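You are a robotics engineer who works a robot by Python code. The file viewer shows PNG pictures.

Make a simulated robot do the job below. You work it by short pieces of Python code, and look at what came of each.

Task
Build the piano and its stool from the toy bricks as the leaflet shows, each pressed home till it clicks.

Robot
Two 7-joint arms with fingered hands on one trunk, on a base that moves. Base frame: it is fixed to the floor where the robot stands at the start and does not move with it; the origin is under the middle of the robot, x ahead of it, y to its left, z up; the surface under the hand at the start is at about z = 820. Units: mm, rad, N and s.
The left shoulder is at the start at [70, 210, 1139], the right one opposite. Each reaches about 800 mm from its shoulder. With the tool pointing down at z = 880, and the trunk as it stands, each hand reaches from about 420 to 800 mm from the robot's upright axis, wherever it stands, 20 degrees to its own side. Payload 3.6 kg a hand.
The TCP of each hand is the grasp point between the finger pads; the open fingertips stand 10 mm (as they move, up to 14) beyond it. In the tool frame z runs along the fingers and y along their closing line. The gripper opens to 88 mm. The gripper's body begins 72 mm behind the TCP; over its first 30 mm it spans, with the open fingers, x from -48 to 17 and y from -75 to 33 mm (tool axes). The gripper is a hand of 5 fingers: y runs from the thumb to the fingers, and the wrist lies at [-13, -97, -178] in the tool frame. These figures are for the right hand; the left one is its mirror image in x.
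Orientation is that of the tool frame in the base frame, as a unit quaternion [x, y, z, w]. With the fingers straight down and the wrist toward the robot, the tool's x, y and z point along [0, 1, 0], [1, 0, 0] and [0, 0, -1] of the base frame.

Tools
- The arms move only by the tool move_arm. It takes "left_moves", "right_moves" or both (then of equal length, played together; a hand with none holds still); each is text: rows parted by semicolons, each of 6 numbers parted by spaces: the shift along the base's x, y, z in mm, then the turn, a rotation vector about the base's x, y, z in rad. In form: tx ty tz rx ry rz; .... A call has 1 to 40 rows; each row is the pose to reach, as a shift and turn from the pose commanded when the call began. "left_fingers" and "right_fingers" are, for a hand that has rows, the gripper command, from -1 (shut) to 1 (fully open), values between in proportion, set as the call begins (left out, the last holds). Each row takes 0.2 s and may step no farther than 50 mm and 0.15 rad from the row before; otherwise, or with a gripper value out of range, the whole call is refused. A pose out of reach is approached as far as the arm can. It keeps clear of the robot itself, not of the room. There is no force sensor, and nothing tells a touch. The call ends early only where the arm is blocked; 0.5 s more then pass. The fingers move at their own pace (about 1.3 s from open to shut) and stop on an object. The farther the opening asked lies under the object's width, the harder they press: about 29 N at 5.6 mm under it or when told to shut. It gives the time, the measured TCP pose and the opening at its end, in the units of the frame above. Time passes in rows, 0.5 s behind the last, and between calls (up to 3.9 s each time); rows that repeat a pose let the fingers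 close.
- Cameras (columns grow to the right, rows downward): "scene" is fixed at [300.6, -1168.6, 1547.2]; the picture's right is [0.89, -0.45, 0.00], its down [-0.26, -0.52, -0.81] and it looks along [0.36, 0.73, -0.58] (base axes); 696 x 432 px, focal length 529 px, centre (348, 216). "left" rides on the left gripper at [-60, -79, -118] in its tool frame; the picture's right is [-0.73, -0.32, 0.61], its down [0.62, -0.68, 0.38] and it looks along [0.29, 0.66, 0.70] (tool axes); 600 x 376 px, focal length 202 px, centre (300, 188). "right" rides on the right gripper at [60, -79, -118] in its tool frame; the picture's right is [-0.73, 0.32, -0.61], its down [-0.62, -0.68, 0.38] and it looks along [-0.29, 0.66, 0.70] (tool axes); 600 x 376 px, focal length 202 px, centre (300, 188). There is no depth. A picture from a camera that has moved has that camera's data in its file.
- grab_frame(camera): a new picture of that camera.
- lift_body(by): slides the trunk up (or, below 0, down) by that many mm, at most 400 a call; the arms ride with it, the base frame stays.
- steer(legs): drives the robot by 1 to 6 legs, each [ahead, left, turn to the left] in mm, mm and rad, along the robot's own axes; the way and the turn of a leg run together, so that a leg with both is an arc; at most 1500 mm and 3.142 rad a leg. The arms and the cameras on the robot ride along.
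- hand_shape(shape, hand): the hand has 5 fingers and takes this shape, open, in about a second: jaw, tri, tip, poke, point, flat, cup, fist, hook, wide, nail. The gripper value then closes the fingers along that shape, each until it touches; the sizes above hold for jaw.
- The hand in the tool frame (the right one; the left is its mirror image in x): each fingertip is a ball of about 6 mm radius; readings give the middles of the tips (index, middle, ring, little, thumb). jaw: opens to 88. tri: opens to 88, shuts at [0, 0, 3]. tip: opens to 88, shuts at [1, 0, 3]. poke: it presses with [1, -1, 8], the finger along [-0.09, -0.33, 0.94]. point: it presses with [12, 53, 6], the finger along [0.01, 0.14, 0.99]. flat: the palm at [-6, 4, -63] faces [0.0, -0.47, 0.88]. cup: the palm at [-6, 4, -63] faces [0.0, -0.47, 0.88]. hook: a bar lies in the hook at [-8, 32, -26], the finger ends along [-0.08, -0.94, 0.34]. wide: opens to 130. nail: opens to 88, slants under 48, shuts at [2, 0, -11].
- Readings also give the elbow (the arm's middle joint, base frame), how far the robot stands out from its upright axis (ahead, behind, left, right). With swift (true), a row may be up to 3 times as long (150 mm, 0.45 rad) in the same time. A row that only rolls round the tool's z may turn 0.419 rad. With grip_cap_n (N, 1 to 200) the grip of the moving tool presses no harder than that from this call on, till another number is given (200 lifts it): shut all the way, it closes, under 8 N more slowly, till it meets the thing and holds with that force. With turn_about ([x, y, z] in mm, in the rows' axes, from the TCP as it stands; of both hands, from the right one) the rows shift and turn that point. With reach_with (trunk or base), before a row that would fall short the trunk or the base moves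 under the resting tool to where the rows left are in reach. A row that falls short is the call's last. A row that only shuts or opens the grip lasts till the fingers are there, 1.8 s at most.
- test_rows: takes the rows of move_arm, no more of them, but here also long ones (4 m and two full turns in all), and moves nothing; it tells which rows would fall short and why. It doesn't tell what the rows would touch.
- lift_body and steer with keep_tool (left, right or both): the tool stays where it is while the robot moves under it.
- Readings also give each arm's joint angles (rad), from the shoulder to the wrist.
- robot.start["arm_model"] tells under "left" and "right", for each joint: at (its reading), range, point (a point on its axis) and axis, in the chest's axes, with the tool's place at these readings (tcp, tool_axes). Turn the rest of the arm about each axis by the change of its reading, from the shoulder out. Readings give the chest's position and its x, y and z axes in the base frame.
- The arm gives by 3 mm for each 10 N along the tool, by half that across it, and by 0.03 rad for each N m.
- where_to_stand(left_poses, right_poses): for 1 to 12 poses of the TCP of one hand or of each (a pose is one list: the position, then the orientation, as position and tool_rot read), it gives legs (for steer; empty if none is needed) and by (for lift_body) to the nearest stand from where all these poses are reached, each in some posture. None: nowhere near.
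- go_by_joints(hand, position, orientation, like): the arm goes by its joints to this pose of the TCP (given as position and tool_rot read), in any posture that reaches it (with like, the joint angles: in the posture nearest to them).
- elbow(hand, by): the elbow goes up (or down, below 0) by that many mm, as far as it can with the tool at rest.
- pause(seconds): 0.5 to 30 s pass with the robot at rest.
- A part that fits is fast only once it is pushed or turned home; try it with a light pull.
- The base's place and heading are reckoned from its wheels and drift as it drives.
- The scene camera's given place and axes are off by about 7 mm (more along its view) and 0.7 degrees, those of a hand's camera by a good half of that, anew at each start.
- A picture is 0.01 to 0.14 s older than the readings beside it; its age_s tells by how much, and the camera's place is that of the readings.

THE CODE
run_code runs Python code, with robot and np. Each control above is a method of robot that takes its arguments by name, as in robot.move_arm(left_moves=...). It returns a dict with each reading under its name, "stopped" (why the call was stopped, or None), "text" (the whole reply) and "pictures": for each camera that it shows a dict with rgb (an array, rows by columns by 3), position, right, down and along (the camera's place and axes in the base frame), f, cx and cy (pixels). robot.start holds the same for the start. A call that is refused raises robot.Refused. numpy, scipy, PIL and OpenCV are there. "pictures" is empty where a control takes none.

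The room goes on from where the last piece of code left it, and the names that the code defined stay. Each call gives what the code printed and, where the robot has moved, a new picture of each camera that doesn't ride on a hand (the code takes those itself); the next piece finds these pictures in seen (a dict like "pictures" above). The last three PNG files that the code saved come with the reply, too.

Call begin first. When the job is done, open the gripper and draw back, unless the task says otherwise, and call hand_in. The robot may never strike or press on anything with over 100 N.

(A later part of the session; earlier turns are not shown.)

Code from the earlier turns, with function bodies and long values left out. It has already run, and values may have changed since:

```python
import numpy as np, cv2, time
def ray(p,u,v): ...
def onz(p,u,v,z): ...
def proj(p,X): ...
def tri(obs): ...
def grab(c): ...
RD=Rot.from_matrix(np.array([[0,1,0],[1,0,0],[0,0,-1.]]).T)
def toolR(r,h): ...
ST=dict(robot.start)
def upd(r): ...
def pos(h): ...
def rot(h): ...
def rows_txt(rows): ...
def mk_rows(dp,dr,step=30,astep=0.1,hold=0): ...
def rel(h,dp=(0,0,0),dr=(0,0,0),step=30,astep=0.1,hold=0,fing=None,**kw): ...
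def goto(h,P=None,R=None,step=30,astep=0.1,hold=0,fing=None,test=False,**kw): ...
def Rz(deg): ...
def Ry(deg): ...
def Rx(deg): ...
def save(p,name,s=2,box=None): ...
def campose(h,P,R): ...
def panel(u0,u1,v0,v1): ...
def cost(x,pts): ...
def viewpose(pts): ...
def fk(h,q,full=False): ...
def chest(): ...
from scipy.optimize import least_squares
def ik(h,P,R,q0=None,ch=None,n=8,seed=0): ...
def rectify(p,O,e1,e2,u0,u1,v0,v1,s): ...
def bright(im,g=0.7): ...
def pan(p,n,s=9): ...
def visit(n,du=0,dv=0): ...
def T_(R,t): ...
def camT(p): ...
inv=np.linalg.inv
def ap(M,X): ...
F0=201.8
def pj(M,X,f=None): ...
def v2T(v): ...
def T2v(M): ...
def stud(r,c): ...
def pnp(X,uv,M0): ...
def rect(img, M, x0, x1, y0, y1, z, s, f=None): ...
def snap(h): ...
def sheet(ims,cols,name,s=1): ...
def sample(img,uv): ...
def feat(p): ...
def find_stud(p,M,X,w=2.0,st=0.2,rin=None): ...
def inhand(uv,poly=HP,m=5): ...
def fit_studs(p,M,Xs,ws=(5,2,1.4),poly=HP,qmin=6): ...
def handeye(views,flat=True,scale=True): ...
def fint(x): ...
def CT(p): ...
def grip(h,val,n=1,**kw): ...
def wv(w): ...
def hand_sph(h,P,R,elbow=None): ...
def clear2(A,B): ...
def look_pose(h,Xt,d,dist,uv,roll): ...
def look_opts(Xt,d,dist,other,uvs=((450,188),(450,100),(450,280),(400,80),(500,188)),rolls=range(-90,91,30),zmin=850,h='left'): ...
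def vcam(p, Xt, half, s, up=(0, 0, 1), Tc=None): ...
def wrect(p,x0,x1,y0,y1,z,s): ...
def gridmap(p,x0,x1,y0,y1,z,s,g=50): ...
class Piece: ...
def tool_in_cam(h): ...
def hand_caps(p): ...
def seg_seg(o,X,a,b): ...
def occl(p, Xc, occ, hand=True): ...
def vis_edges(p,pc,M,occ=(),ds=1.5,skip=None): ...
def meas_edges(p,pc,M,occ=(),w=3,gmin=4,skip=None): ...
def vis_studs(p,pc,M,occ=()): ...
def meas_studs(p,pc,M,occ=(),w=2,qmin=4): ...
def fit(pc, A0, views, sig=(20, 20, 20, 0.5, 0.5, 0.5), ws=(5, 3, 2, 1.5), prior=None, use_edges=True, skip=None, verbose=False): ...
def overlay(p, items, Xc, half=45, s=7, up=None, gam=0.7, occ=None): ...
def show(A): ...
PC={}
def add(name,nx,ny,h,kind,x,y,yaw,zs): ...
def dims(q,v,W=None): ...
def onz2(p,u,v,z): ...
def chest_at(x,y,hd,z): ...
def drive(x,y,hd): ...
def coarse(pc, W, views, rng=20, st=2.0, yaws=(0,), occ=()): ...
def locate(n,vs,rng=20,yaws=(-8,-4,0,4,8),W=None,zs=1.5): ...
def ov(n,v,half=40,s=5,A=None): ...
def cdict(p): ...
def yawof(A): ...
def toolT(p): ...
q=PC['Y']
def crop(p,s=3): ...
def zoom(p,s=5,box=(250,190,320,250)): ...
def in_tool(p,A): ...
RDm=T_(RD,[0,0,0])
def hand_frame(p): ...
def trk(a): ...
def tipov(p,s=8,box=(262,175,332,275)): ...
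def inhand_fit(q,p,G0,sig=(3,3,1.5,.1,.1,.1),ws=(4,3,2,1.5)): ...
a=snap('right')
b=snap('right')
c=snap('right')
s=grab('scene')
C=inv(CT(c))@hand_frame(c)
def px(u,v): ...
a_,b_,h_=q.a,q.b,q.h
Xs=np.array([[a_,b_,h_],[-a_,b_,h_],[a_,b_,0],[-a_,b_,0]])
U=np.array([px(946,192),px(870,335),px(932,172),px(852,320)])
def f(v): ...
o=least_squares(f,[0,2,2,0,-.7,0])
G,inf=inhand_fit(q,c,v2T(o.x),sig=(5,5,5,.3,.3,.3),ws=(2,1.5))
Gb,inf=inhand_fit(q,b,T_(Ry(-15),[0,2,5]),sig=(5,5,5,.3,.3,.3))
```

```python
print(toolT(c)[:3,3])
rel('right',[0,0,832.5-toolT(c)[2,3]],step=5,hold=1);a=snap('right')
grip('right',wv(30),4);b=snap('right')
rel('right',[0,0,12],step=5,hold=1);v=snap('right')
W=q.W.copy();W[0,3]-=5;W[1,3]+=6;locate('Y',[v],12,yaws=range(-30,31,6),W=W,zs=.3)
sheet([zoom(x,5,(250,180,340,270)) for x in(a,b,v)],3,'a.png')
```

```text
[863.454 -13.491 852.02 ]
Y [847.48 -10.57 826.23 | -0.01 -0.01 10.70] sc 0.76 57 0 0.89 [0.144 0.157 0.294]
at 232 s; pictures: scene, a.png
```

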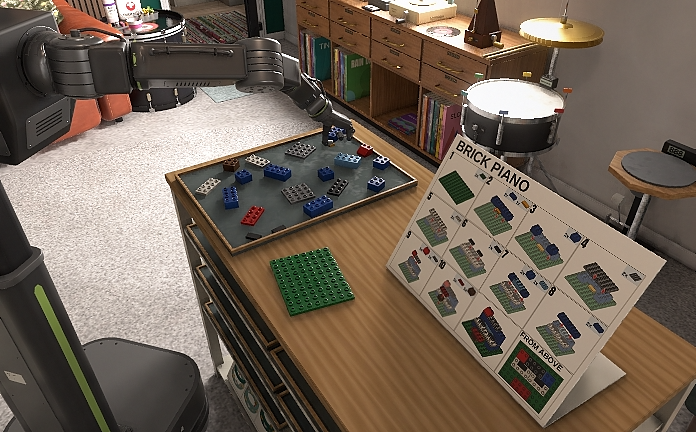

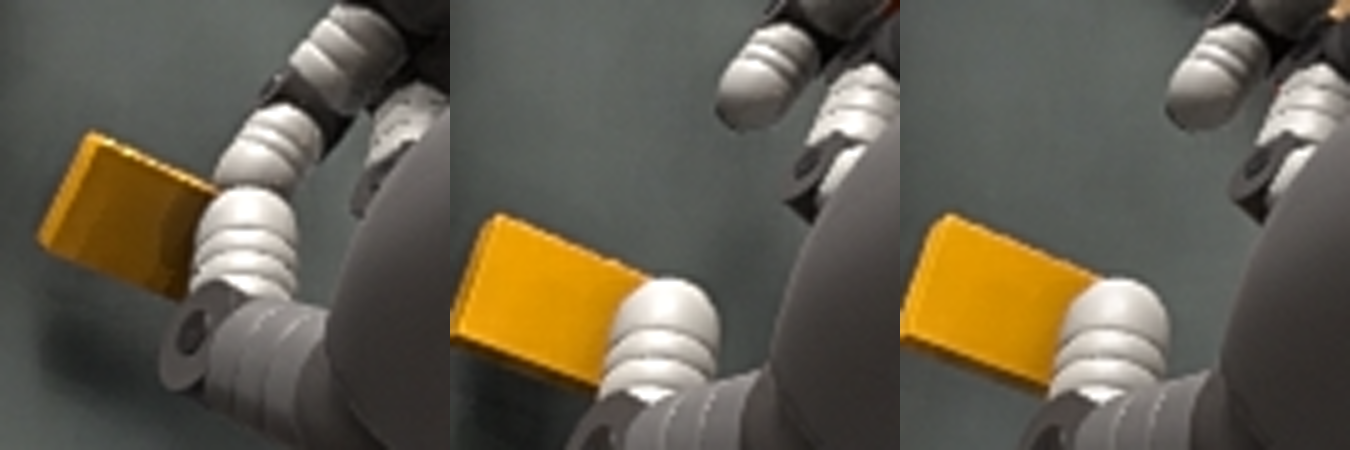

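```python
print(toolT(v)[:3,3],v['tips'][[0,4]])
best=[]
for ry in(-30,-15,0):
  for z0 in(-4,1):
    G0=inv(hand_frame(v))@q.W;o=inv(hand_frame(v))@CT(v);o=o[:3,3];d=G0[:3,3]+[0,0,6.4]-o;X=o+d*(z0+6.4-o[2])/d[2]-[0,0,6.4]
    G0=T_(Rz(yawof(G0))*Ry(ry),X)
    G,inf=inhand_fit(q,v,G0,sig=(8,8,8,.4,.4,.4),ws=(6,4,3,2,1.5));print(show(G),inf['ne'],inf['inl'],round(inf['cost'],1),inf['sd']);best.append((inf['cost']/inf['ne'],G))
G=min(best,key=lambda a:a[0])[1]
sheet([bright(zoom(v,7,(235,190,335,290))),cv2.resize(ov('Y',v,30,7,hand_frame(v)@G),(700,700))],2,'a.png')
```

```text
[861.81  -14.133 845.206] [[  0.9  21.3 -11.2]
 [  0.6 -21.9 -11.7]]
[-19.93 5.72 -5.37 | -18.64 -13.43 11.59] 50 0.94 7.5 [0.526 0.14  1.628 1.702 4.277 0.629]
[-22.62 6.64 -1.63 | -17.36 -4.76 8.77] 61 0.97 8.8 [0.316 0.124 0.964 1.461 1.2   0.578]
[-18.49 5.98 -5.00 | -20.91 -27.18 16.57] 50 0.94 8.1 [0.505 0.141 2.217 1.731 5.731 0.63 ]
[-20.15 5.79 -5.08 | -18.55 -12.70 11.23] 50 0.94 7.9 [0.532 0.141 1.721 1.712 4.271 0.627]
[-22.46 6.58 -1.93 | -17.17 -5.11 8.87] 60 0.97 8.4 [0.397 0.125 0.966 1.462 1.256 0.615]
[-19.11 5.53 -6.03 | -19.11 -17.26 13.33] 63 0.95 9.4 [0.129 0.138 1.102 1.71  1.121 0.521]
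at 232 s; pictures: a.png
```

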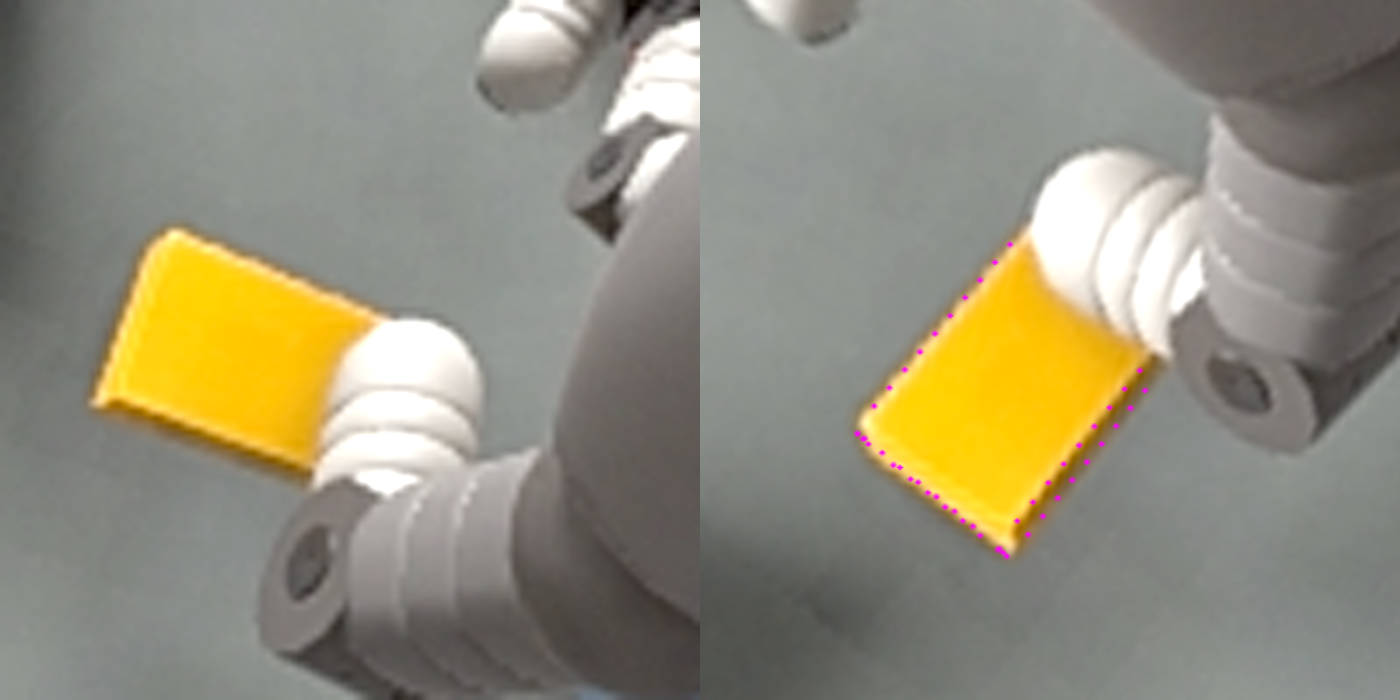

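```python
rel('right',[0,0,825.5-toolT(v)[2,3]],step=4,hold=1);a=snap('right');print(toolT(a)[:3,3])
rel('right',[-8,0,0],step=2,hold=1);b=snap('right');print(toolT(b)[:3,3])
rel('right',[-9,0,0],step=2,hold=1);c=snap('right');print(toolT(c)[:3,3])
sheet([zoom(x,5,(240,180,330,280)) for x in(a,b,c)],3,'a.png')
```

```text
[864.564 -12.752 826.321]
[855.877 -14.577 826.62 ]
[846.507 -13.592 826.524]
at 236 s; pictures: scene, a.png
```

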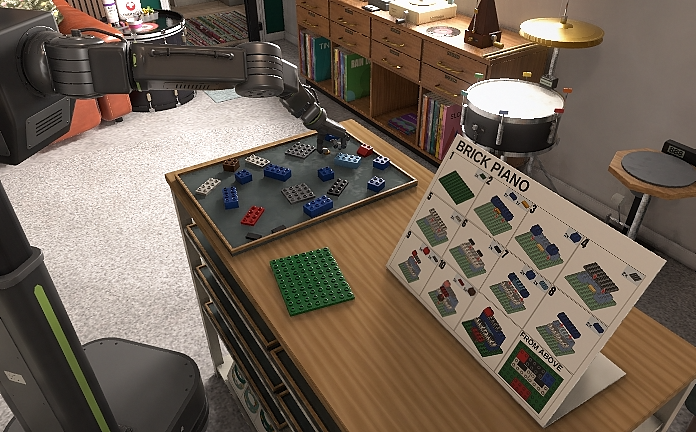

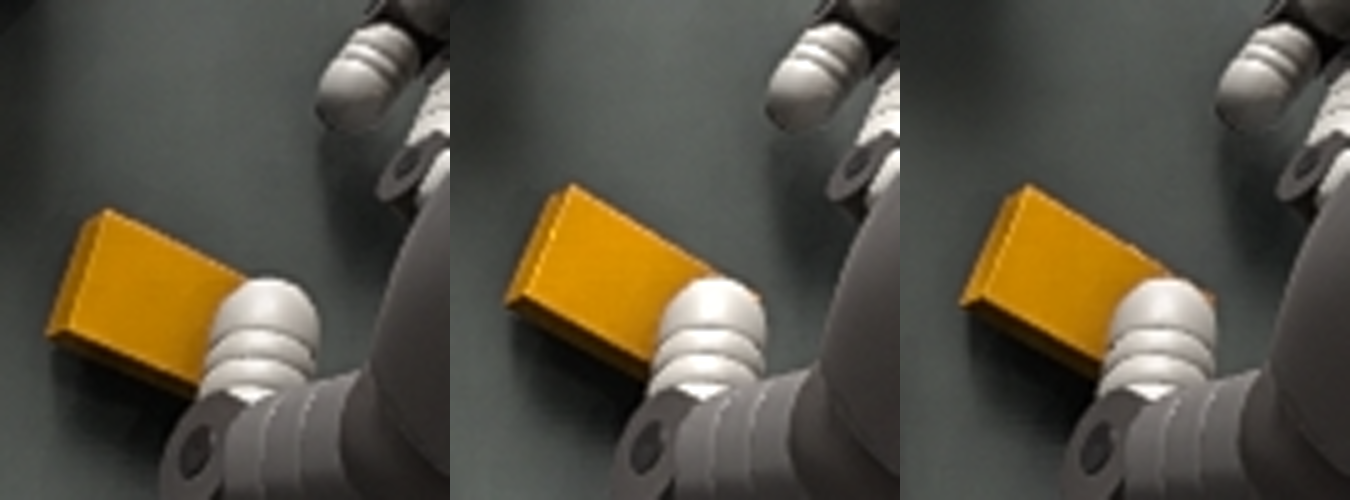

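```python
upd(robot.hand_shape(shape='nail',hand='left'));grip('left',wv(32),6)
ims=[]
for w in(32,40,44,48,52,56,60,64,68,72,76):
    grip('left',wv(w),4);a=snap('left');print(w,ST['left_grip_width'],a['tips'][[0,4]].ravel())
    ims.append(bright(zoom(a,2.5,(270,160,370,320))))
sheet(ims,6,'a.png')
```

```text
32 32.2 [ -1.1  22.2 -11.6  -0.7 -23.8 -11. ]
40 40.3 [ -1.   25.8 -10.5  -1.2 -27.2 -11. ]
44 43.7 [ -0.3  28.1 -11.1  -0.4 -28.1 -11.2]
48 47.2 [  0.2  29.8 -11.3   0.1 -29.8 -11.9]
52 51.0 [ -0.1  32.4  -9.2  -0.2 -33.1  -9.9]
56 56.6 [ -0.4  33.5  -6.5  -0.2 -35.6  -6. ]
60 59.9 [ -0.5  36.   -4.5  -0.7 -36.6  -3.8]
64 63.4 [  0.4  38.3  -1.    0.3 -38.6  -2.1]
68 66.9 [ -0.7  40.2   0.8   0.3 -41.5   0.5]
72 72.2 [  0.6  41.4   3.9   0.2 -43.2   3.2]
76 77.0 [ -0.1  44.3   3.2   0.5 -43.9   3. ]
at 253 s; pictures: scene, a.png
```

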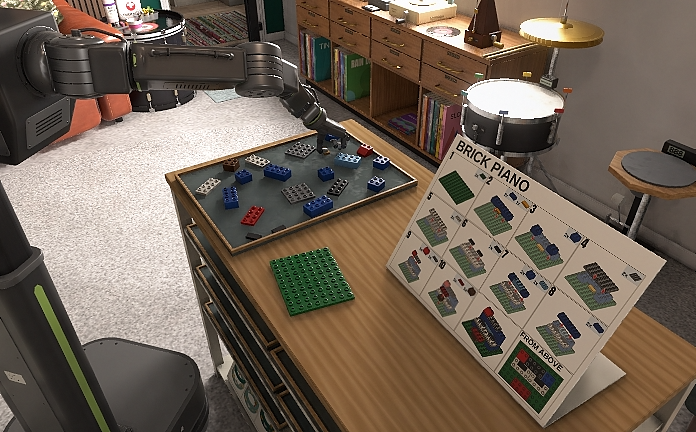

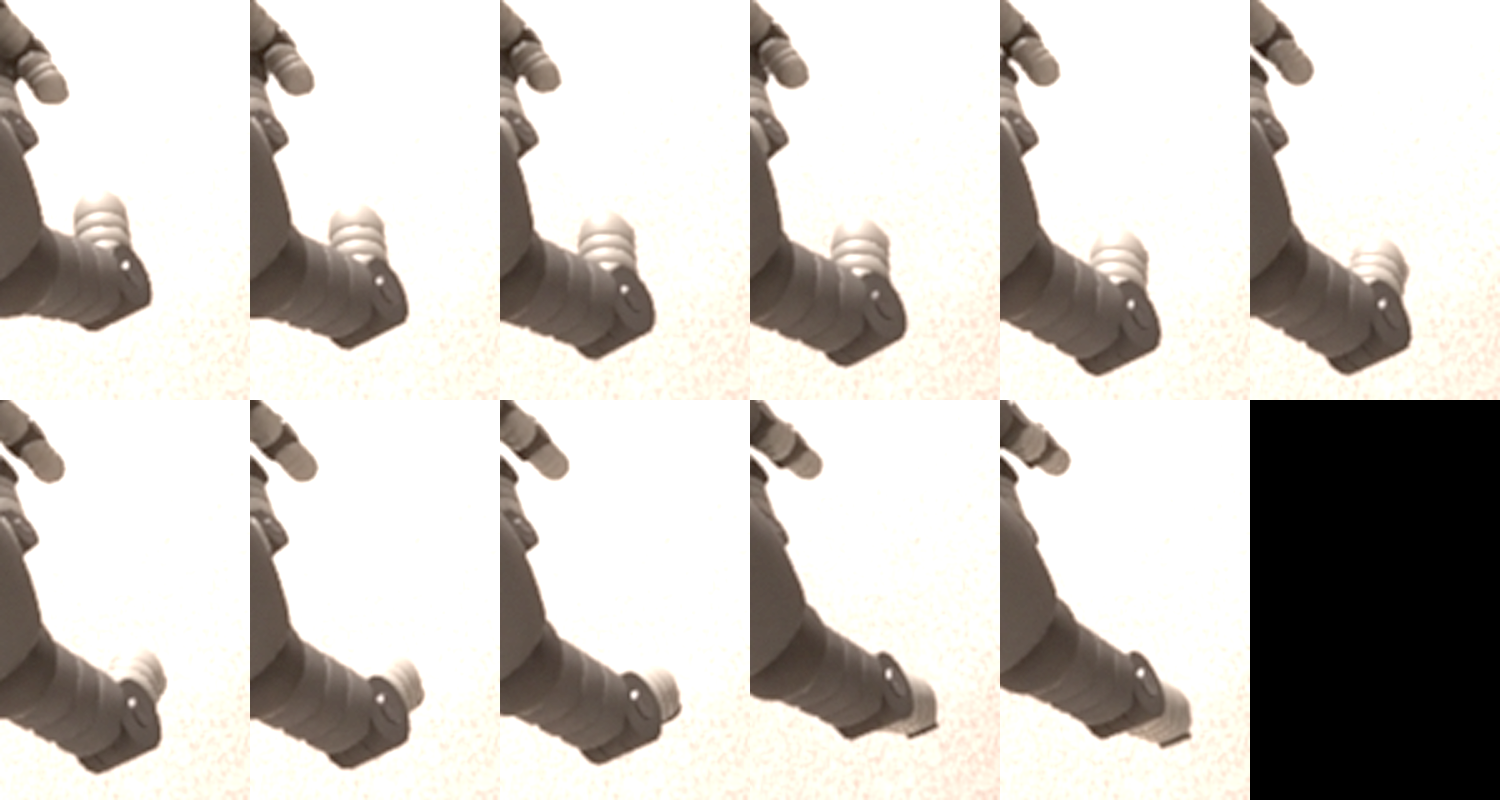

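```python
def nz(w): return np.interp(w,[48,72],[-11.2,3.3])
w0=30;ims=[]
for w in(39,48,52,56,60,64,68,72,76):
    rel('right',[(w-w0)/2+(1.5 if w<50 else 0),0,nz(w)-nz(w0)],step=3,hold=1,fing=wv(w));w0=w
    a=snap('right');print(w,toolT(a)[:3,3],a['tips'][4],ap(toolT(a),a['tips'][4]))
    if w in(48,56,64,72,76):ims.append(zoom(a,3,(215,200,315,330)))
rel('right',[0,0,10],step=3,hold=1);a=snap('right');ims.append(zoom(a,3,(215,200,315,330)))
sheet(ims,3,'a.png',1.3)
```

```text
39 [850.677 -14.106 826.412] [  1.9 -26.3 -11.8] [824.539 -10.74  838.246]
48 [858.994 -13.324 826.003] [ -0.3 -30.  -10.3] [829.024 -12.005 836.31 ]
52 [859.45  -13.364 827.2  ] [  1.1 -31.8  -9.6] [827.786 -10.536 836.897]
56 [862.55  -14.05  831.403] [ -0.1 -33.9  -7.2] [828.695 -12.231 838.586]
60 [865.009 -13.169 833.579] [ -0.1 -37.1  -5.1] [827.963 -11.213 838.695]
64 [866.631 -13.742 836.048] [ -0.1 -39.2  -2.3] [827.491 -11.631 838.404]
68 [868.277 -12.38  836.999] [  0.  -41.3  -0.9] [827.042 -10.08  837.957]
72 [870.374 -14.552 840.405] [  0.  -43.7   3.2] [826.734 -12.091 837.328]
76 [871.463 -13.701 839.863] [ -1.  -44.3   2.2] [827.171 -12.205 837.797]
at 263 s; pictures: scene, a.png
```

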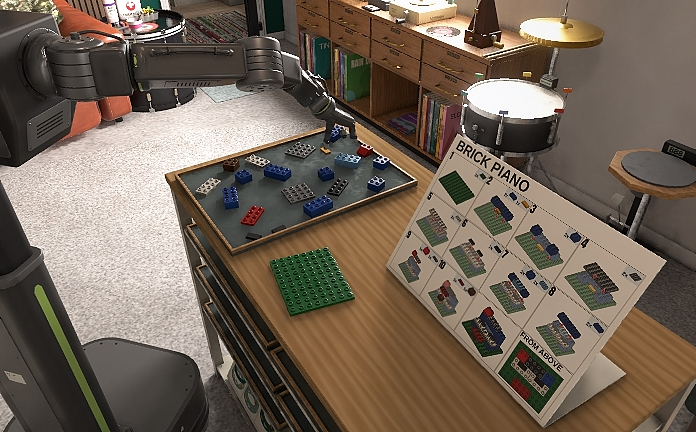

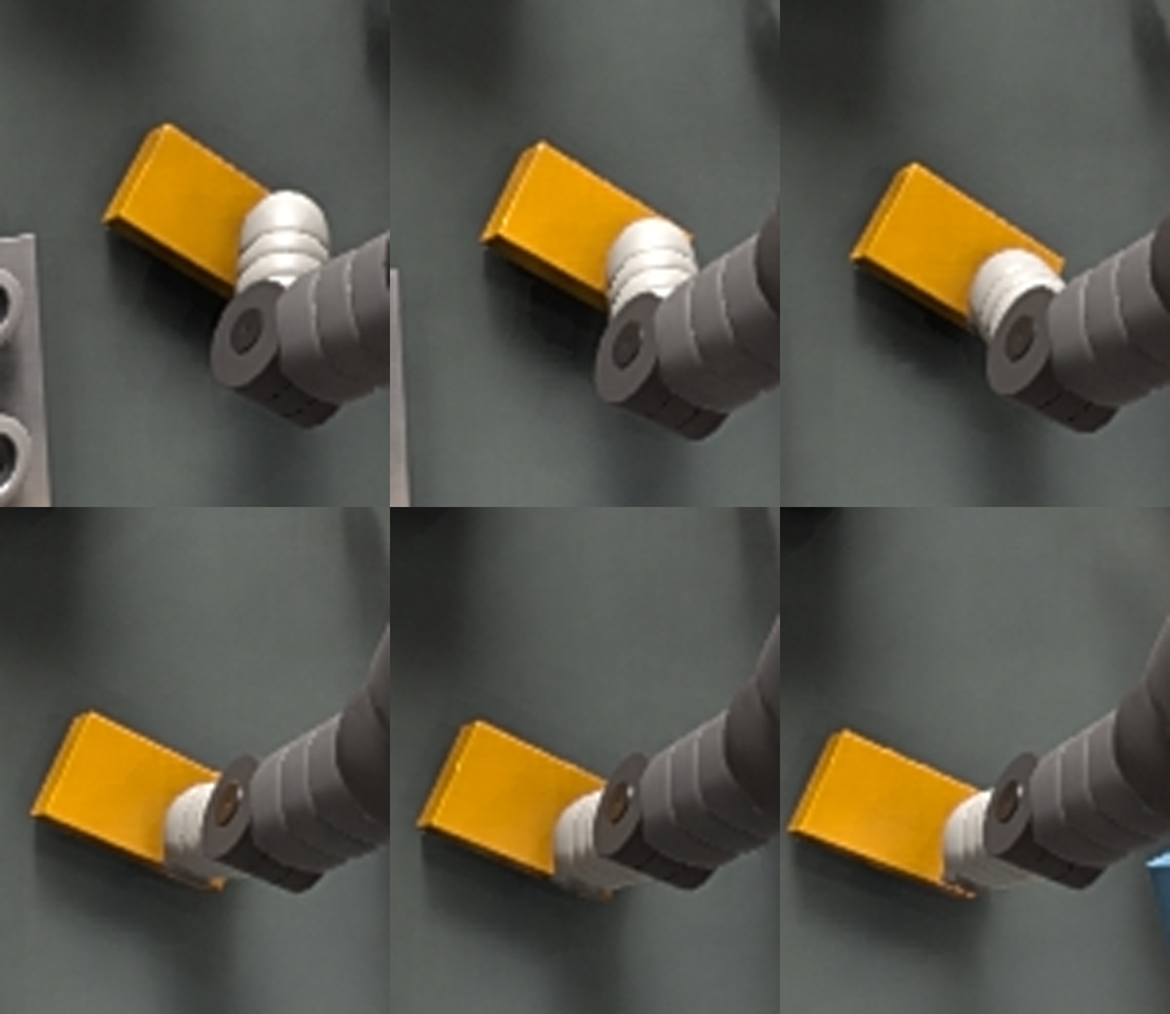

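```python
rel('right',[0,0,12],step=4,hold=1);b=snap('right')
rel('right',[-30,0,0],step=8,hold=1);c=snap('right')
sheet([zoom(x,3.5,(200,180,330,320)) for x in(a,b,c)],3,'a.png')
```

```text
at 266 s; pictures: scene, a.png
```

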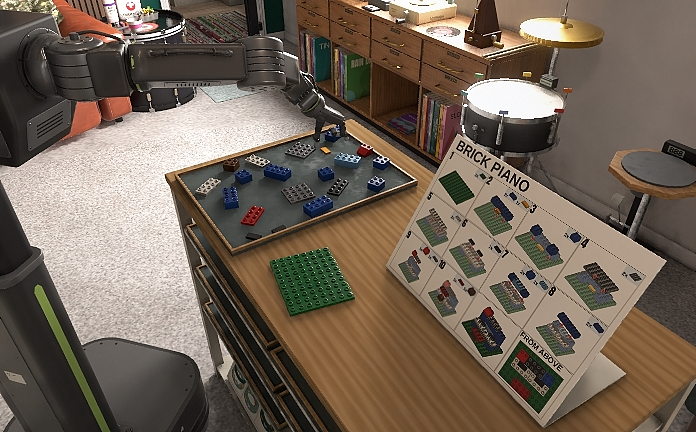

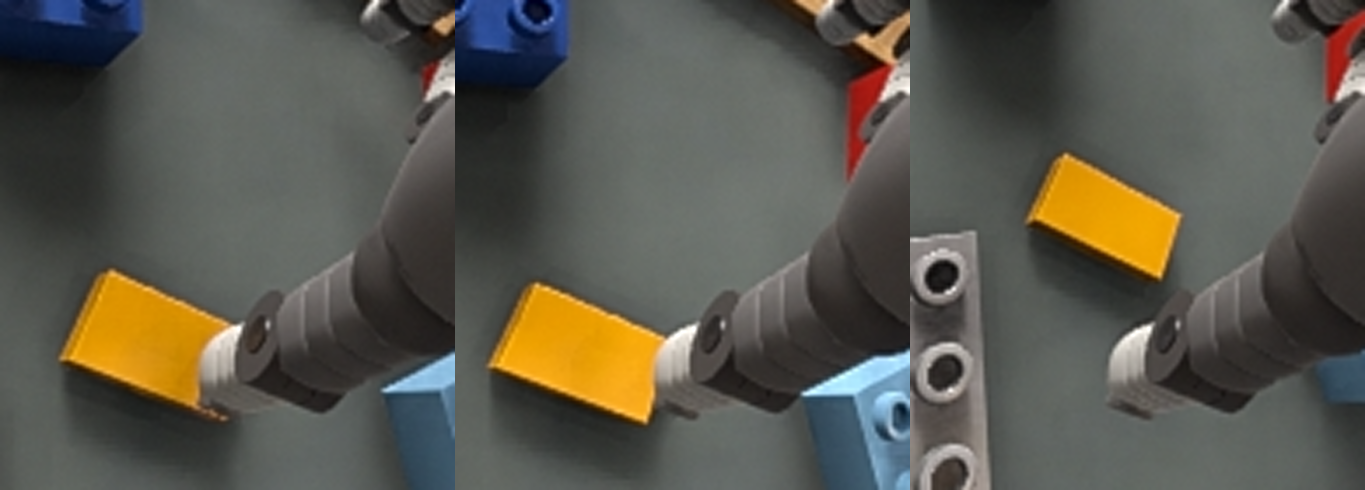

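```python
W=q.W.copy();W[0,3]=830;W[1,3]=-5;locate('Y',[c],14,yaws=range(-30,31,6),W=W,zs=.3)
goto('right',[760,-60,980],Rz(30)*RD)
PL=np.array([430,330,1060.]);RL=Rz(48)*RD;dv=Rz(48).apply([0,1,0])
oth=hand_sph('left',PL,RL,ik('left',PL,RL,ST['left_joint angles'],n=1)[0][3])
op=look_opts(PL+[0,0,5],dv,130,oth,uvs=((150,188),(150,130),(170,100),(130,170)),h='right',zmin=880)
for o in op[:6]:print(o[:5],o[6],(o[5]*RD.inv()).as_rotvec())
print(goto('left',PL,RL,test=True)[:200]);print(goto('right',op[0][4],op[0][5],test=True)[:200])
```

```text
Y [827.85 -4.23 826.08 | -0.02 -0.01 4.57] sc 0.94 88 0 0.89 [0.12  0.12  0.273]
(63, np.float64(0.55), (150, 130), 0, array([441.656, 319.532, 960.94 ])) 908 [0.932 1.035 0.981]
(64, np.float64(0.41), (170, 100), 0, array([443.06 , 317.559, 958.403])) 910 [0.878 0.975 1.192]
(57, np.float64(0.59), (130, 170), 0, array([441.857, 322.099, 962.711])) 904 [0.978 1.087 0.724]
(51, np.float64(0.67), (130, 170), -30, array([475.895, 359.901, 977.446])) 939 [1.125 0.65  1.087]
(50, np.float64(0.51), (150, 130), -30, array([476.469, 358.195, 974.892])) 944 [1.026 0.557 1.32 ]
(47, np.float64(0.4), (150, 130), 30, array([406.84 , 280.864, 974.872])) 907 [0.79  1.459 0.593]
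left hand would fall short: row 1, 2, 3, 4 (row 1: joint 4 at its end (1 is at the shoulder); short by 36.0 mm and 0.017 rad; another posture of the arm reaches the last pose; with reach_with the robo
every row is in reach
right fingertips at the last pose, as now bent (base frame): [[448.0, 361.0, 950.0], [481.0, 308.0, 965.0], [490.0, 300.0, 955.0], [497.0, 296.0, 947.0], [430.0, 277.0, 972.0]]
at 268 s; pictures: scene
```

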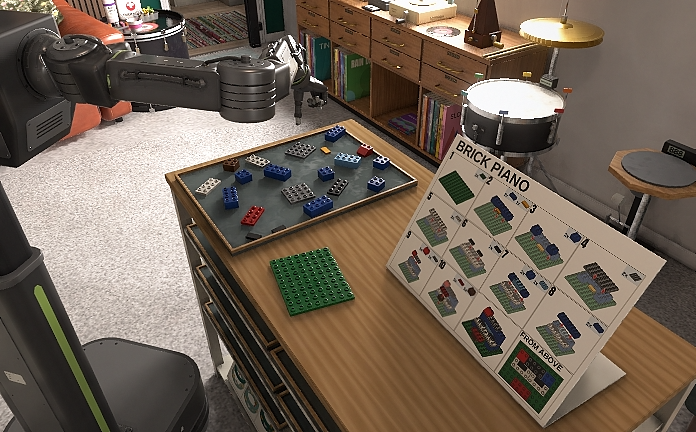

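```python
def gbj(h,P,R,like=None):
    o=ik(h,P,R,ST[h+'_joint angles'] if like is None else like,n=1)[0]
    return upd(robot.go_by_joints(hand=h,position=[float(x) for x in P],orientation=[float(x) for x in R.as_quat()],like=[float(x) for x in o[2]]))
gbj('left',PL+[-60,120,30],RL,[1.2,.6,-1.6,1.7,.6,-1,1.2])
goto('right',op[0][4]+[40,-40,0],op[0][5]);goto('right',op[0][4],op[0][5])
goto('left',PL,RL,hold=2)
ims=[];SV={}
for sh in('tip','tri'):
    upd(robot.hand_shape(shape=sh,hand='left'))
    for w in(63,31,15):
        grip('left',wv(w),6);a=snap('right');SV[sh,w]=a;print(sh,w,ST['left_grip_width'],np.array(ST['left_fingertips'])[[0,1,4]].ravel())
        im=bright(vcam(a,PL+[0,0,3],(58,20),6)).copy();ims.append(im)
sheet([ims[i] for i in(0,3,1,4,2,5)],2,'a.png',1.1)
```

```text
tip 63 62.6 [ -0.5  37.1   2.8   8.   -2.8 -38.7   0.3 -37.4   1.6]
tip 31 29.5 [ -0.1  20.6   3.    8.1  -3.  -40.5   0.  -22.2   3.4]
tip 15 12.3 [  0.1  13.2   4.2   7.9  -3.3 -39.4  -0.7 -14.2   3.5]
tri 63 63.6 [ -6.7  36.8   4.6   6.8  38.1   2.8  -0.4 -38.6   3. ]
tri 31 30.2 [ -7.5  20.8   2.7   7.   20.9   3.6  -0.1 -22.    2.3]
tri 15 13.7 [ -8.6  13.2   4.    6.9  13.2   2.8   0.  -14.3   3.2]
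at 293 s; pictures: scene, a.png
```

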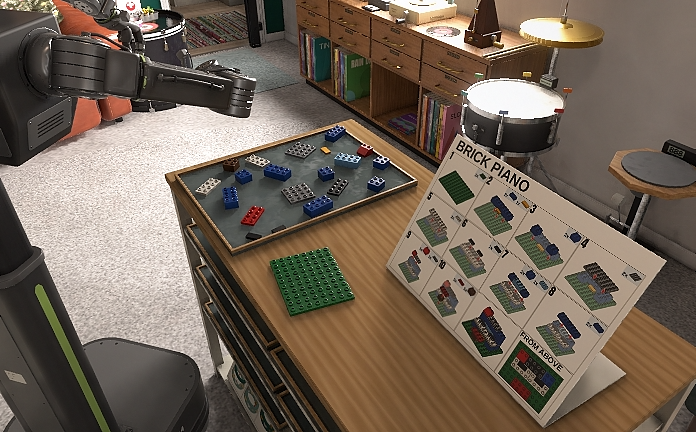

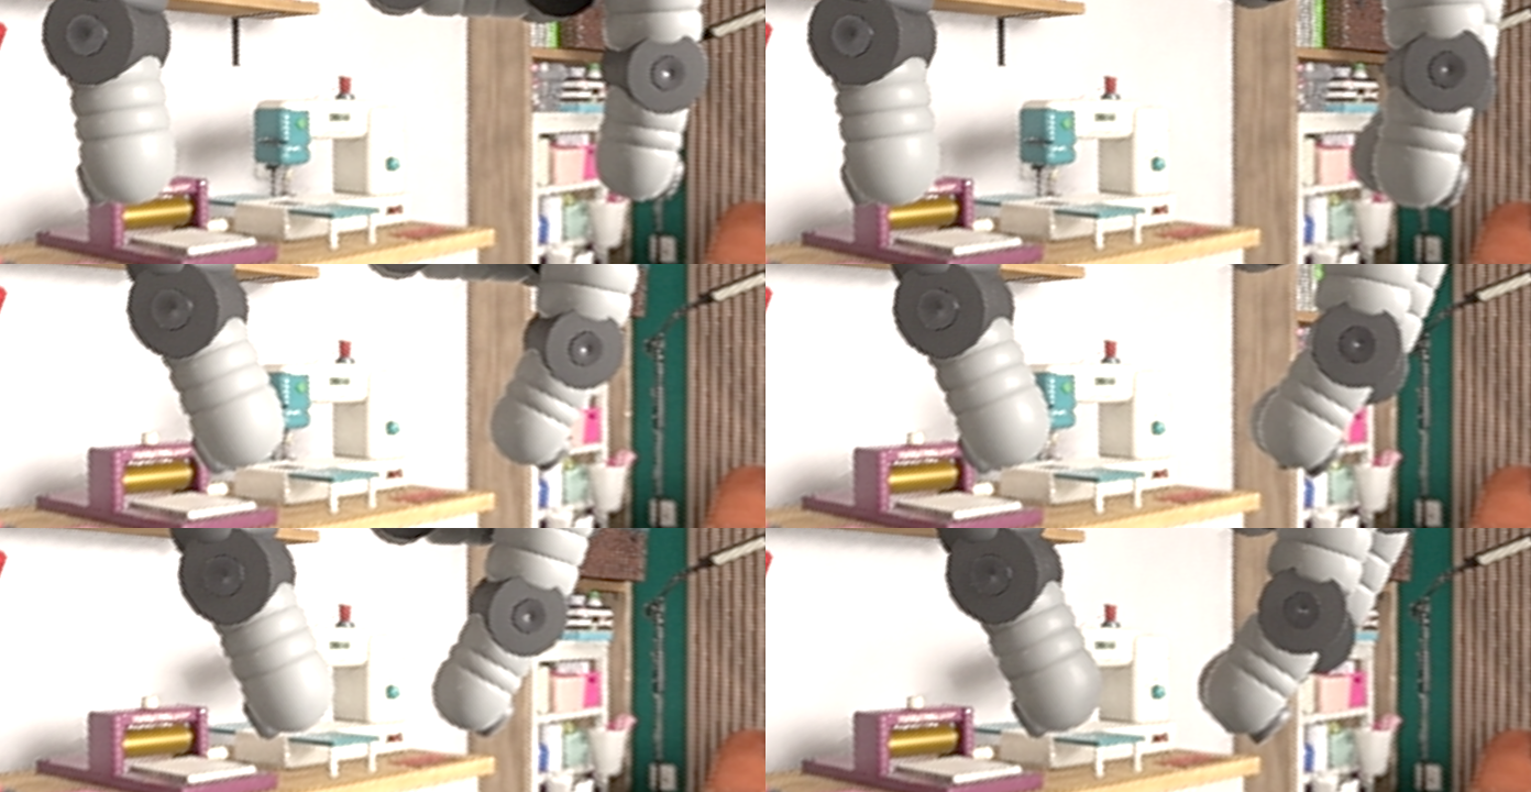

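```python
goto('left',PL+[-200,170,80],RL)
goto('right',[600,100,1000],Rz(40)*RD)
upd(robot.hand_shape(shape='tip',hand='right'));grip('right',wv(28),1,grip_cap_n=200)
yw=yawof(q.W);R=Rz(yw)*RD
goto('right',np.r_[q.W[:2,3],900],R);goto('right',np.r_[q.W[:2,3],852],R,hold=2)
v=snap('right');locate('Y',[v],4,(0,),zs=.1);print(show(inv(hand_frame(v))@q.W),v['tips'][[0,4]].ravel())
d=np.r_[q.W[:2,3],841]-toolT(v)[:3,3];rel('right',d,step=4,hold=1);v=snap('right');locate('Y',[v],3,(0,),zs=.1);print(show(inv(hand_frame(v))@q.W),toolT(v)[:3,3])
rel('right',[0,0,835.8-toolT(v)[2,3]],step=3,hold=1);a=snap('right');print(toolT(a)[:3,3],show(trk(a)))
ims=[zoom(a,6,(260,190,330,260))]
for w in(20,16.5,13.4):
    grip('right',wv(w),2);a=snap('right');print(w,ST['right_grip_width'],a['tips'][[0,4]].ravel(),show(trk(a)));ims.append(zoom(a,6,(260,190,330,260)))
sheet(ims,4,'a.png',.9)
```

```text
off target [ 0.754 -3.868  0.9  ] clock: 304.9
left_position: [233.2, 499.0, 1139.0]
left_tool_rot: [0.361, 0.933, -0.002, 0.002]
left_grip_width: 13.7
left_shape: tri
left_fingertips: [[-8.6, 13.2, 4.0], [6.9, 13.2, 2.8], [20.3, -5.9, -46.4], [30.9, -7.4, -51.8], [0.0, -14.3, 3.2]]
left_joint angles: [2.302, 1.187, -2.08, 2.042, 1.
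Y [829.24 -4.05 826.00 | -0.01 -0.01 4.67] sc 0.87 62 0 1.0 [0.108 0.102 0.1  ]
[-0.48 -2.03 -25.35 | -0.18 -0.23 0.20] [ -0.7  18.9   3.8   0.7 -20.4   1.8]
Y [829.71 -4.69 826.01 | -0.02 -0.05 4.21] sc 0.86 71 0 0.97 [0.107 0.102 0.1  ]
[1.26 -0.63 -17.41 | -0.17 -0.22 -0.24] [828.456  -4.204 843.432]
[827.911  -5.039 837.919] [0.03 0.05 -12.21 | -0.12 -0.07 -0.48]
20 25.9 [  1.4  14.8   3.1  -0.4 -12.4   2. ] [-0.00 -0.00 -10.62 | -0.07 -0.13 -1.47]
16.5 17.0 [  0.7  12.9   2.8   0.1 -14.3   2. ] [-0.01 0.01 -7.55 | -0.10 -0.12 -0.82]
13.4 11.8 [  1.4  11.6   2.7  -0.3 -12.6   3.6] [-0.01 0.00 -9.18 | -0.09 -0.09 0.30]
at 311 s; pictures: scene, a.png
```

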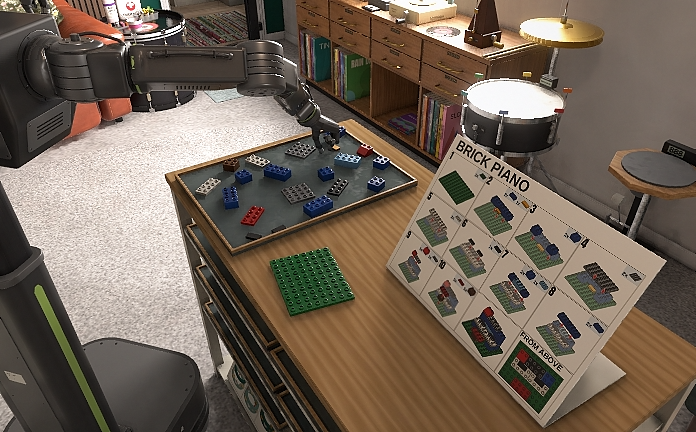

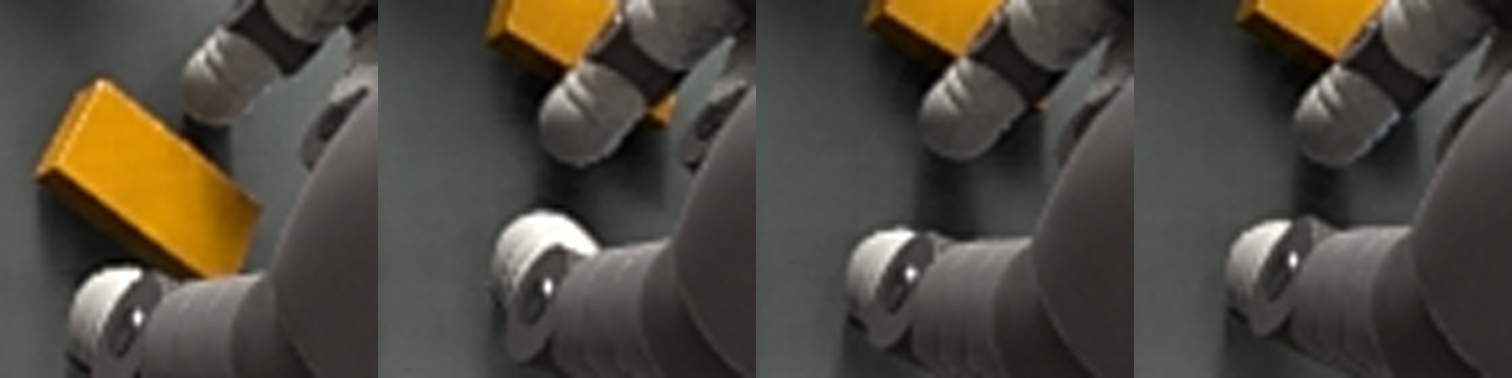

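```python
rel('right',[0,0,25],step=6,hold=1)
grip('right',wv(26),3)
for cap in(2,):
    t0=ST['clock']
    for i in range(3):
        grip('right',wv(10),1,grip_cap_n=cap);print(cap,ST['clock']-t0,ST['right_grip_width'],np.array(ST['right_fingertips'])[[0,4]].ravel())
grip('right',wv(30),3)
rel('right',[15,0,0],hold=1)
v=snap('right');W=q.W.copy();W[0,3]+=22;locate('Y',[v],15,yaws=range(-30,31,6),W=W,zs=.3)
sheet([crop(v),cv2.resize(ov('Y',v),(480,450))],2,'a.png')
```

```text
2 1.3000000000000114 11.2 [  1.3   8.8   2.8   0.  -11.1   2.5]
2 1.5 12.7 [  0.8  10.3   3.   -0.2 -11.8   2.4]
2 1.8000000000000114 12.8 [  0.8  10.3   3.   -0.2 -11.8   2.4]
Y [858.33 2.07 825.97 | -0.01 -0.04 14.31] sc 0.94 95 0 0.99 [0.169 0.148 0.277]
at 318 s; pictures: scene, a.png
```

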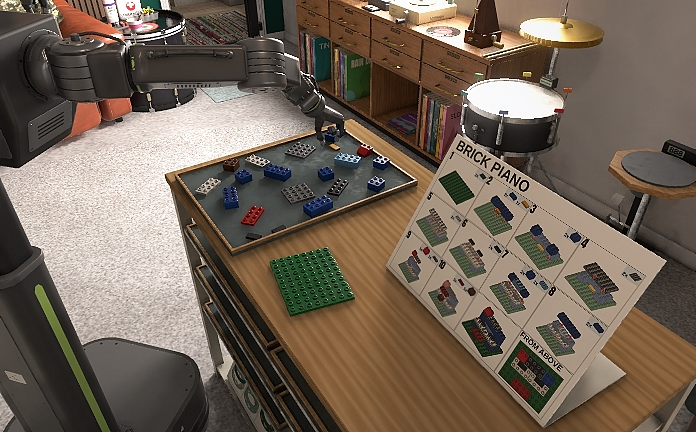

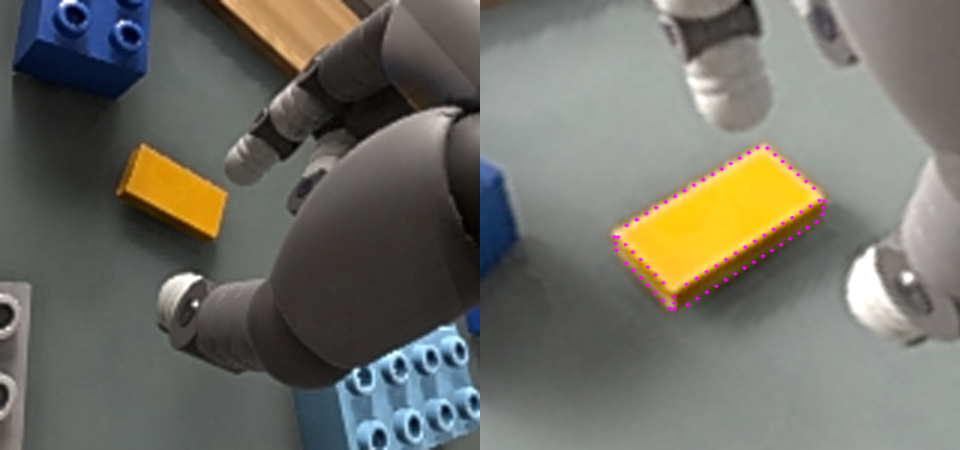

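```python
def rel_est(q,p,G0,zs=1.):
    G,inf=inhand_fit(q,p,G0,sig=(3,3,zs,.005,.005,.05),ws=(3,2,1.5));return G
def uvc(q,p,G): return pj(inv(CT(p))@hand_frame(p)@G,np.array([0,0,q.h]))
grip('right',wv(21),2)
yw=yawof(q.W);R=Rz(yw)*RD
goto('right',np.r_[q.W[:2,3],846],R,hold=2)
for i in range(2):
    v=snap('right');locate('Y',[v],3,(0,),zs=.1);G=inv(hand_frame(v))@q.W;print(show(G))
    d=np.r_[q.W[:2,3],841]-toolT(v)[:3,3];rel('right',d,step=3,hold=1)
v=snap('right');locate('Y',[v],3,(0,),zs=.1);G=inv(hand_frame(v))@q.W;print(show(G),toolT(v)[:3,3],v['tips'][[0,4]].ravel())
u0=uvc(q,v,G);G1=G.copy();G1[2,3]+=1;J=uvc(q,v,G1)-u0;print(J)
log=[]
for i in range(7):
    rel('right',[0,0,-.8],hold=1);a=snap('right');G=rel_est(q,a,G);du=uvc(q,a,G)-u0;log.append(du@J/(J@J))
    print(i,toolT(a)[2,3].round(2),log[-1].round(2),du,show(G))
    if i>1 and log[-1]-log[-3]<.6:break
```

```text
Y [857.26 1.75 826.00 | 0.01 -0.02 13.32] sc 0.86 61 0 0.97 [0.115 0.102 0.1  ]
[-0.83 -0.22 -19.54 | 0.02 0.12 -1.26]
Y [858.63 1.88 826.00 | 0.01 -0.00 13.53] sc 0.82 63 0 1.0 [0.112 0.097 0.1  ]
[-0.58 0.99 -13.25 | 0.05 0.26 -0.98]
Y [857.12 1.88 826.00 | -0.00 0.00 13.00] sc 0.84 60 0 1.0 [0.113 0.102 0.1  ]
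[0.09 -0.34 -15.56 | 0.11 0.29 -1.50] [856.857   2.199 841.555] [  0.3  17.4   2.4   0.5 -16.8   2.5]
[ 0.735 -0.32 ]
0 840.76 1.18 [ 0.561 -1.081] [1.25 -0.45 -15.67 | 0.13 0.26 -1.16]
1 840.66 1.47 [ 0.81  -1.092] [1.44 -0.67 -15.74 | 0.14 0.23 -1.41]
2 839.55 2.71 [ 1.679 -1.585] [1.95 -0.94 -15.21 | 0.13 0.18 -0.94]
3 838.85 3.02 [ 1.858 -1.792] [1.74 -0.67 -14.48 | 0.12 0.11 -0.97]
4 837.96 4.09 [ 2.62  -2.209] [1.91 -0.72 -13.62 | 0.11 0.06 -0.99]
5 838.96 4.62 [ 3.38  -1.528] [1.65 -1.40 -13.32 | 0.14 0.02 -1.06]
6 838.89 5.14 [ 3.663 -1.925] [1.97 -1.39 -13.12 | 0.14 0.02 -1.12]
at 326 s; pictures: scene
```

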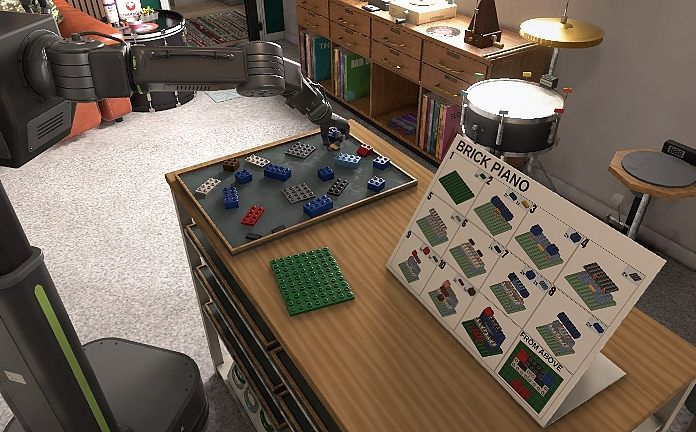

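```python
def cam_fit(p,refs,T0=None,ws=(3,2,1.5),sig=(3,3,3,.01,.01,.01),occ=(),edges=True):
    # refs: [(piece,W)], returns world<-cam ; occ: extra [(piece, cam<-piece)]
    T0=CT(p) if T0 is None else T0;T=T0.copy();sig=np.array(sig,float)
    for w in ws:
        C=inv(T);ms=[]
        for q_,W in refs:
            M=C@W;oc=[(r,C@B) for r,B in refs if r is not q_ and r.nx<8]+list(occ);sc=ap(M,[0,0,0])[2]/F0
            if sc<0:continue
            ms.append((W,meas_edges(p,q_,M,oc,w) if edges and q_.nx<8 else None,meas_studs(p,q_,M,oc,min(5,max(1.4,w*sc)))))
        def res(v):
            C=inv(T@v2T(v));r=[]
            for W,e,s in ms:
                M=C@W
                if e is not None and len(e[0]): r.append(((pj(M,e[0])*e[1]).sum(1)-e[2])*e[3]/0.7)
                if len(s[0]): r.append((pj(M,s[0])-s[1]).ravel()/0.15)
            return np.concatenate(r)
        k=max(1,w/1.5)
        def f(v):
            r=res(v);return np.r_[np.sign(r)*k*np.sqrt(np.log1p((r/k)**2)),T2v(inv(T0)@T@v2T(v))/sig]
        o=least_squares(f,np.zeros(6),x_scale=[1,1,1,.01,.01,.01],max_nfev=30);rr=res(o.x);T=T@v2T(o.x)
    return T,dict(ns=sum(len(m[2][0]) for m in ms),inl=round(float((abs(rr)<1.5).mean()),2))
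a=snap('right')
for n in('B4','G2','LB'):locate(n,[a],20 if n=='G2' else 5,zs=.2)
refs=[(PC[n],PC[n].W) for n in('B4','G2','LB')]
def tcp_vis(p,refs,**k):
    T,inf=cam_fit(p,refs,**k);return T@tool_in_cam(p['hand'])@inv(RDm),inf
print('v',show(tcp_vis(v,refs)[0]));print('a',show(tcp_vis(a,refs)[0]),a['tips'][[0,4]].ravel())
for i in range(7):
    rel('right',[0,0,.8],hold=1);b=snap('right');H,inf=tcp_vis(b,refs);print(i,show(H),inf,b['tips'][[0,4]].ravel())
```

```text
B4 [892.54 61.79 826.48 | 0.27 -0.18 -58.93] sc 0.84 204 8 0.96 [0.065 0.166 0.142]
G2 [767.32 27.64 827.24 | -0.05 -0.03 34.96] sc 0.94 107 12 0.94 [0.026 0.02  0.077]
LB [852.51 -94.66 826.65 | -0.34 -0.01 41.56] sc 0.83 204 8 0.89 [0.049 0.201 0.133]
v [858.31 0.93 842.74 | -0.12 -0.29 14.41]
a [857.37 1.26 838.77 | -0.09 -0.29 14.39] [  0.8  16.9   3.1   0.5 -16.8   2.5]
0 [856.22 3.30 841.00 | 0.64 -0.10 14.64] {'ns': 11, 'inl': 0.9} [  0.8  16.9   3.1   0.5 -16.8   2.5]
1 [857.40 2.07 839.51 | 0.27 -0.04 14.47] {'ns': 14, 'inl': 0.89} [  0.8  16.9   3.1   0.5 -16.8   2.5]
2 [856.56 2.80 841.00 | 0.59 -0.10 14.68] {'ns': 12, 'inl': 0.89} [  0.8  16.9   3.1   0.5 -16.8   2.5]
3 [858.17 1.14 840.12 | -0.09 -0.29 14.43] {'ns': 28, 'inl': 0.96} [  0.8  17.7   2.6   0.5 -16.8   2.5]
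4 [857.73 1.12 840.94 | -0.10 -0.26 14.41] {'ns': 28, 'inl': 0.95} [  0.8  17.7   2.6   0.5 -16.8   2.5]
5 [858.01 0.95 841.37 | -0.10 -0.30 14.42] {'ns': 28, 'inl': 0.95} [  0.8  17.7   2.6   0.5 -16.8   2.5]
6 [857.96 0.79 842.38 | -0.09 -0.29 14.41] {'ns': 28, 'inl': 0.95} [  0.8  17.7   2.6   0.5 -16.8   2.5]
at 330 s; pictures: scene
```

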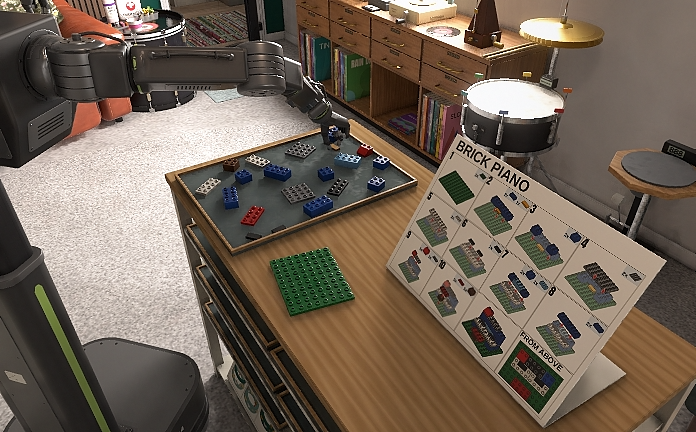

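```python
WS=(9,5,3,2)
def loc_vis(n,p,T,zs=.1,W=None):
    q_=PC[n];A,inf=fit(q_,q_.W if W is None else W,[(p,inv(T),[])],sig=(5,5,zs,.003,.003,.3),ws=(4,3,2,1.5));q_.W=A;return A
T,_=cam_fit(b,refs,ws=WS);W=q.W.copy();W[2,3]=826.9;A=loc_vis('Y',b,T,W=W);print(show(A))
tgt=np.r_[A[:2,3],839.8]
H=tcp_vis(b,refs,ws=WS)[0]
for i in range(4):
    d=tgt-H[:3,3]
    if abs(d[2])<.25 and np.hypot(d[0],d[1])<.7:break
    rel('right',d,step=2,hold=1);b=snap('right');H,inf=tcp_vis(b,refs,ws=WS);print(show(H),inf)
ims=[zoom(b,6,(260,190,330,260))]
grip('right',wv(13),2,grip_cap_n=2);a=snap('right');print(ST['right_grip_width'],a['tips'][[0,4]].ravel());ims.append(zoom(a,6,(260,190,330,260)))
upd(robot.pause(seconds=1));a=snap('right');print(ST['right_grip_width'],a['tips'][[0,4]].ravel());ims.append(zoom(a,6,(260,190,330,260)))
sheet(ims,3,'a.png',1.1)
```

```text
[858.72 0.57 826.90 | 0.00 -0.00 12.90]
[858.82 1.42 840.68 | -0.09 -0.28 14.45] {'ns': 28, 'inl': 0.94}
[858.74 0.19 839.50 | -0.10 -0.27 14.42] {'ns': 28, 'inl': 0.95}
[858.82 0.84 839.47 | -0.10 -0.25 14.43] {'ns': 28, 'inl': 0.95}
[858.80 0.73 839.61 | -0.10 -0.27 14.42] {'ns': 28, 'inl': 0.95}
10.4 [  1.4   9.6   3.1   0.  -10.8   2. ]
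12.4 [ -0.1  11.1   3.6   0.7 -12.4   2.4]
at 335 s; pictures: scene, a.png
```

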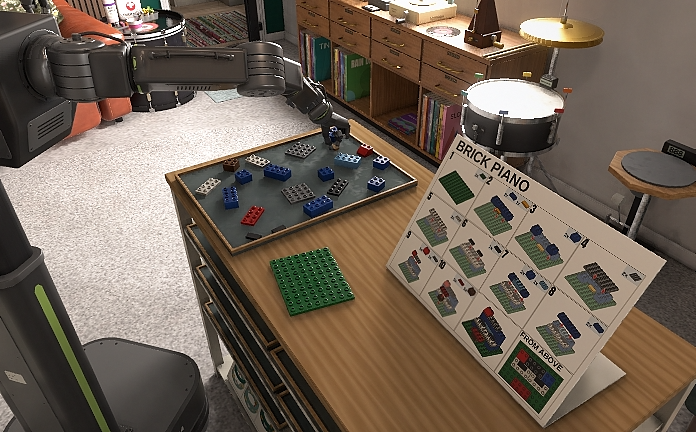

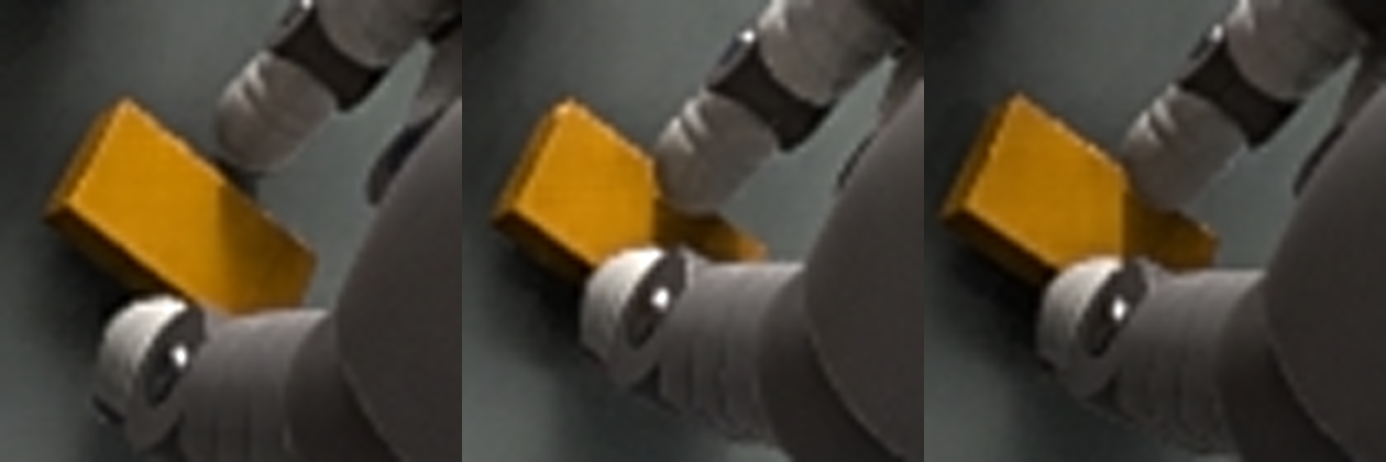

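```python
rel('right',[0,0,10],step=2,hold=1);b=snap('right');print(ST['right_grip_width'],b['tips'][[0,4]].ravel())
sheet([bright(zoom(x,9,(260,190,330,260))) for x in(a,b)],2,'a.png',1.1)
```

```text
13.8 [  1.2  12.3   3.3  -0.4 -13.1   2.1]
at 336 s; pictures: scene, a.png
```

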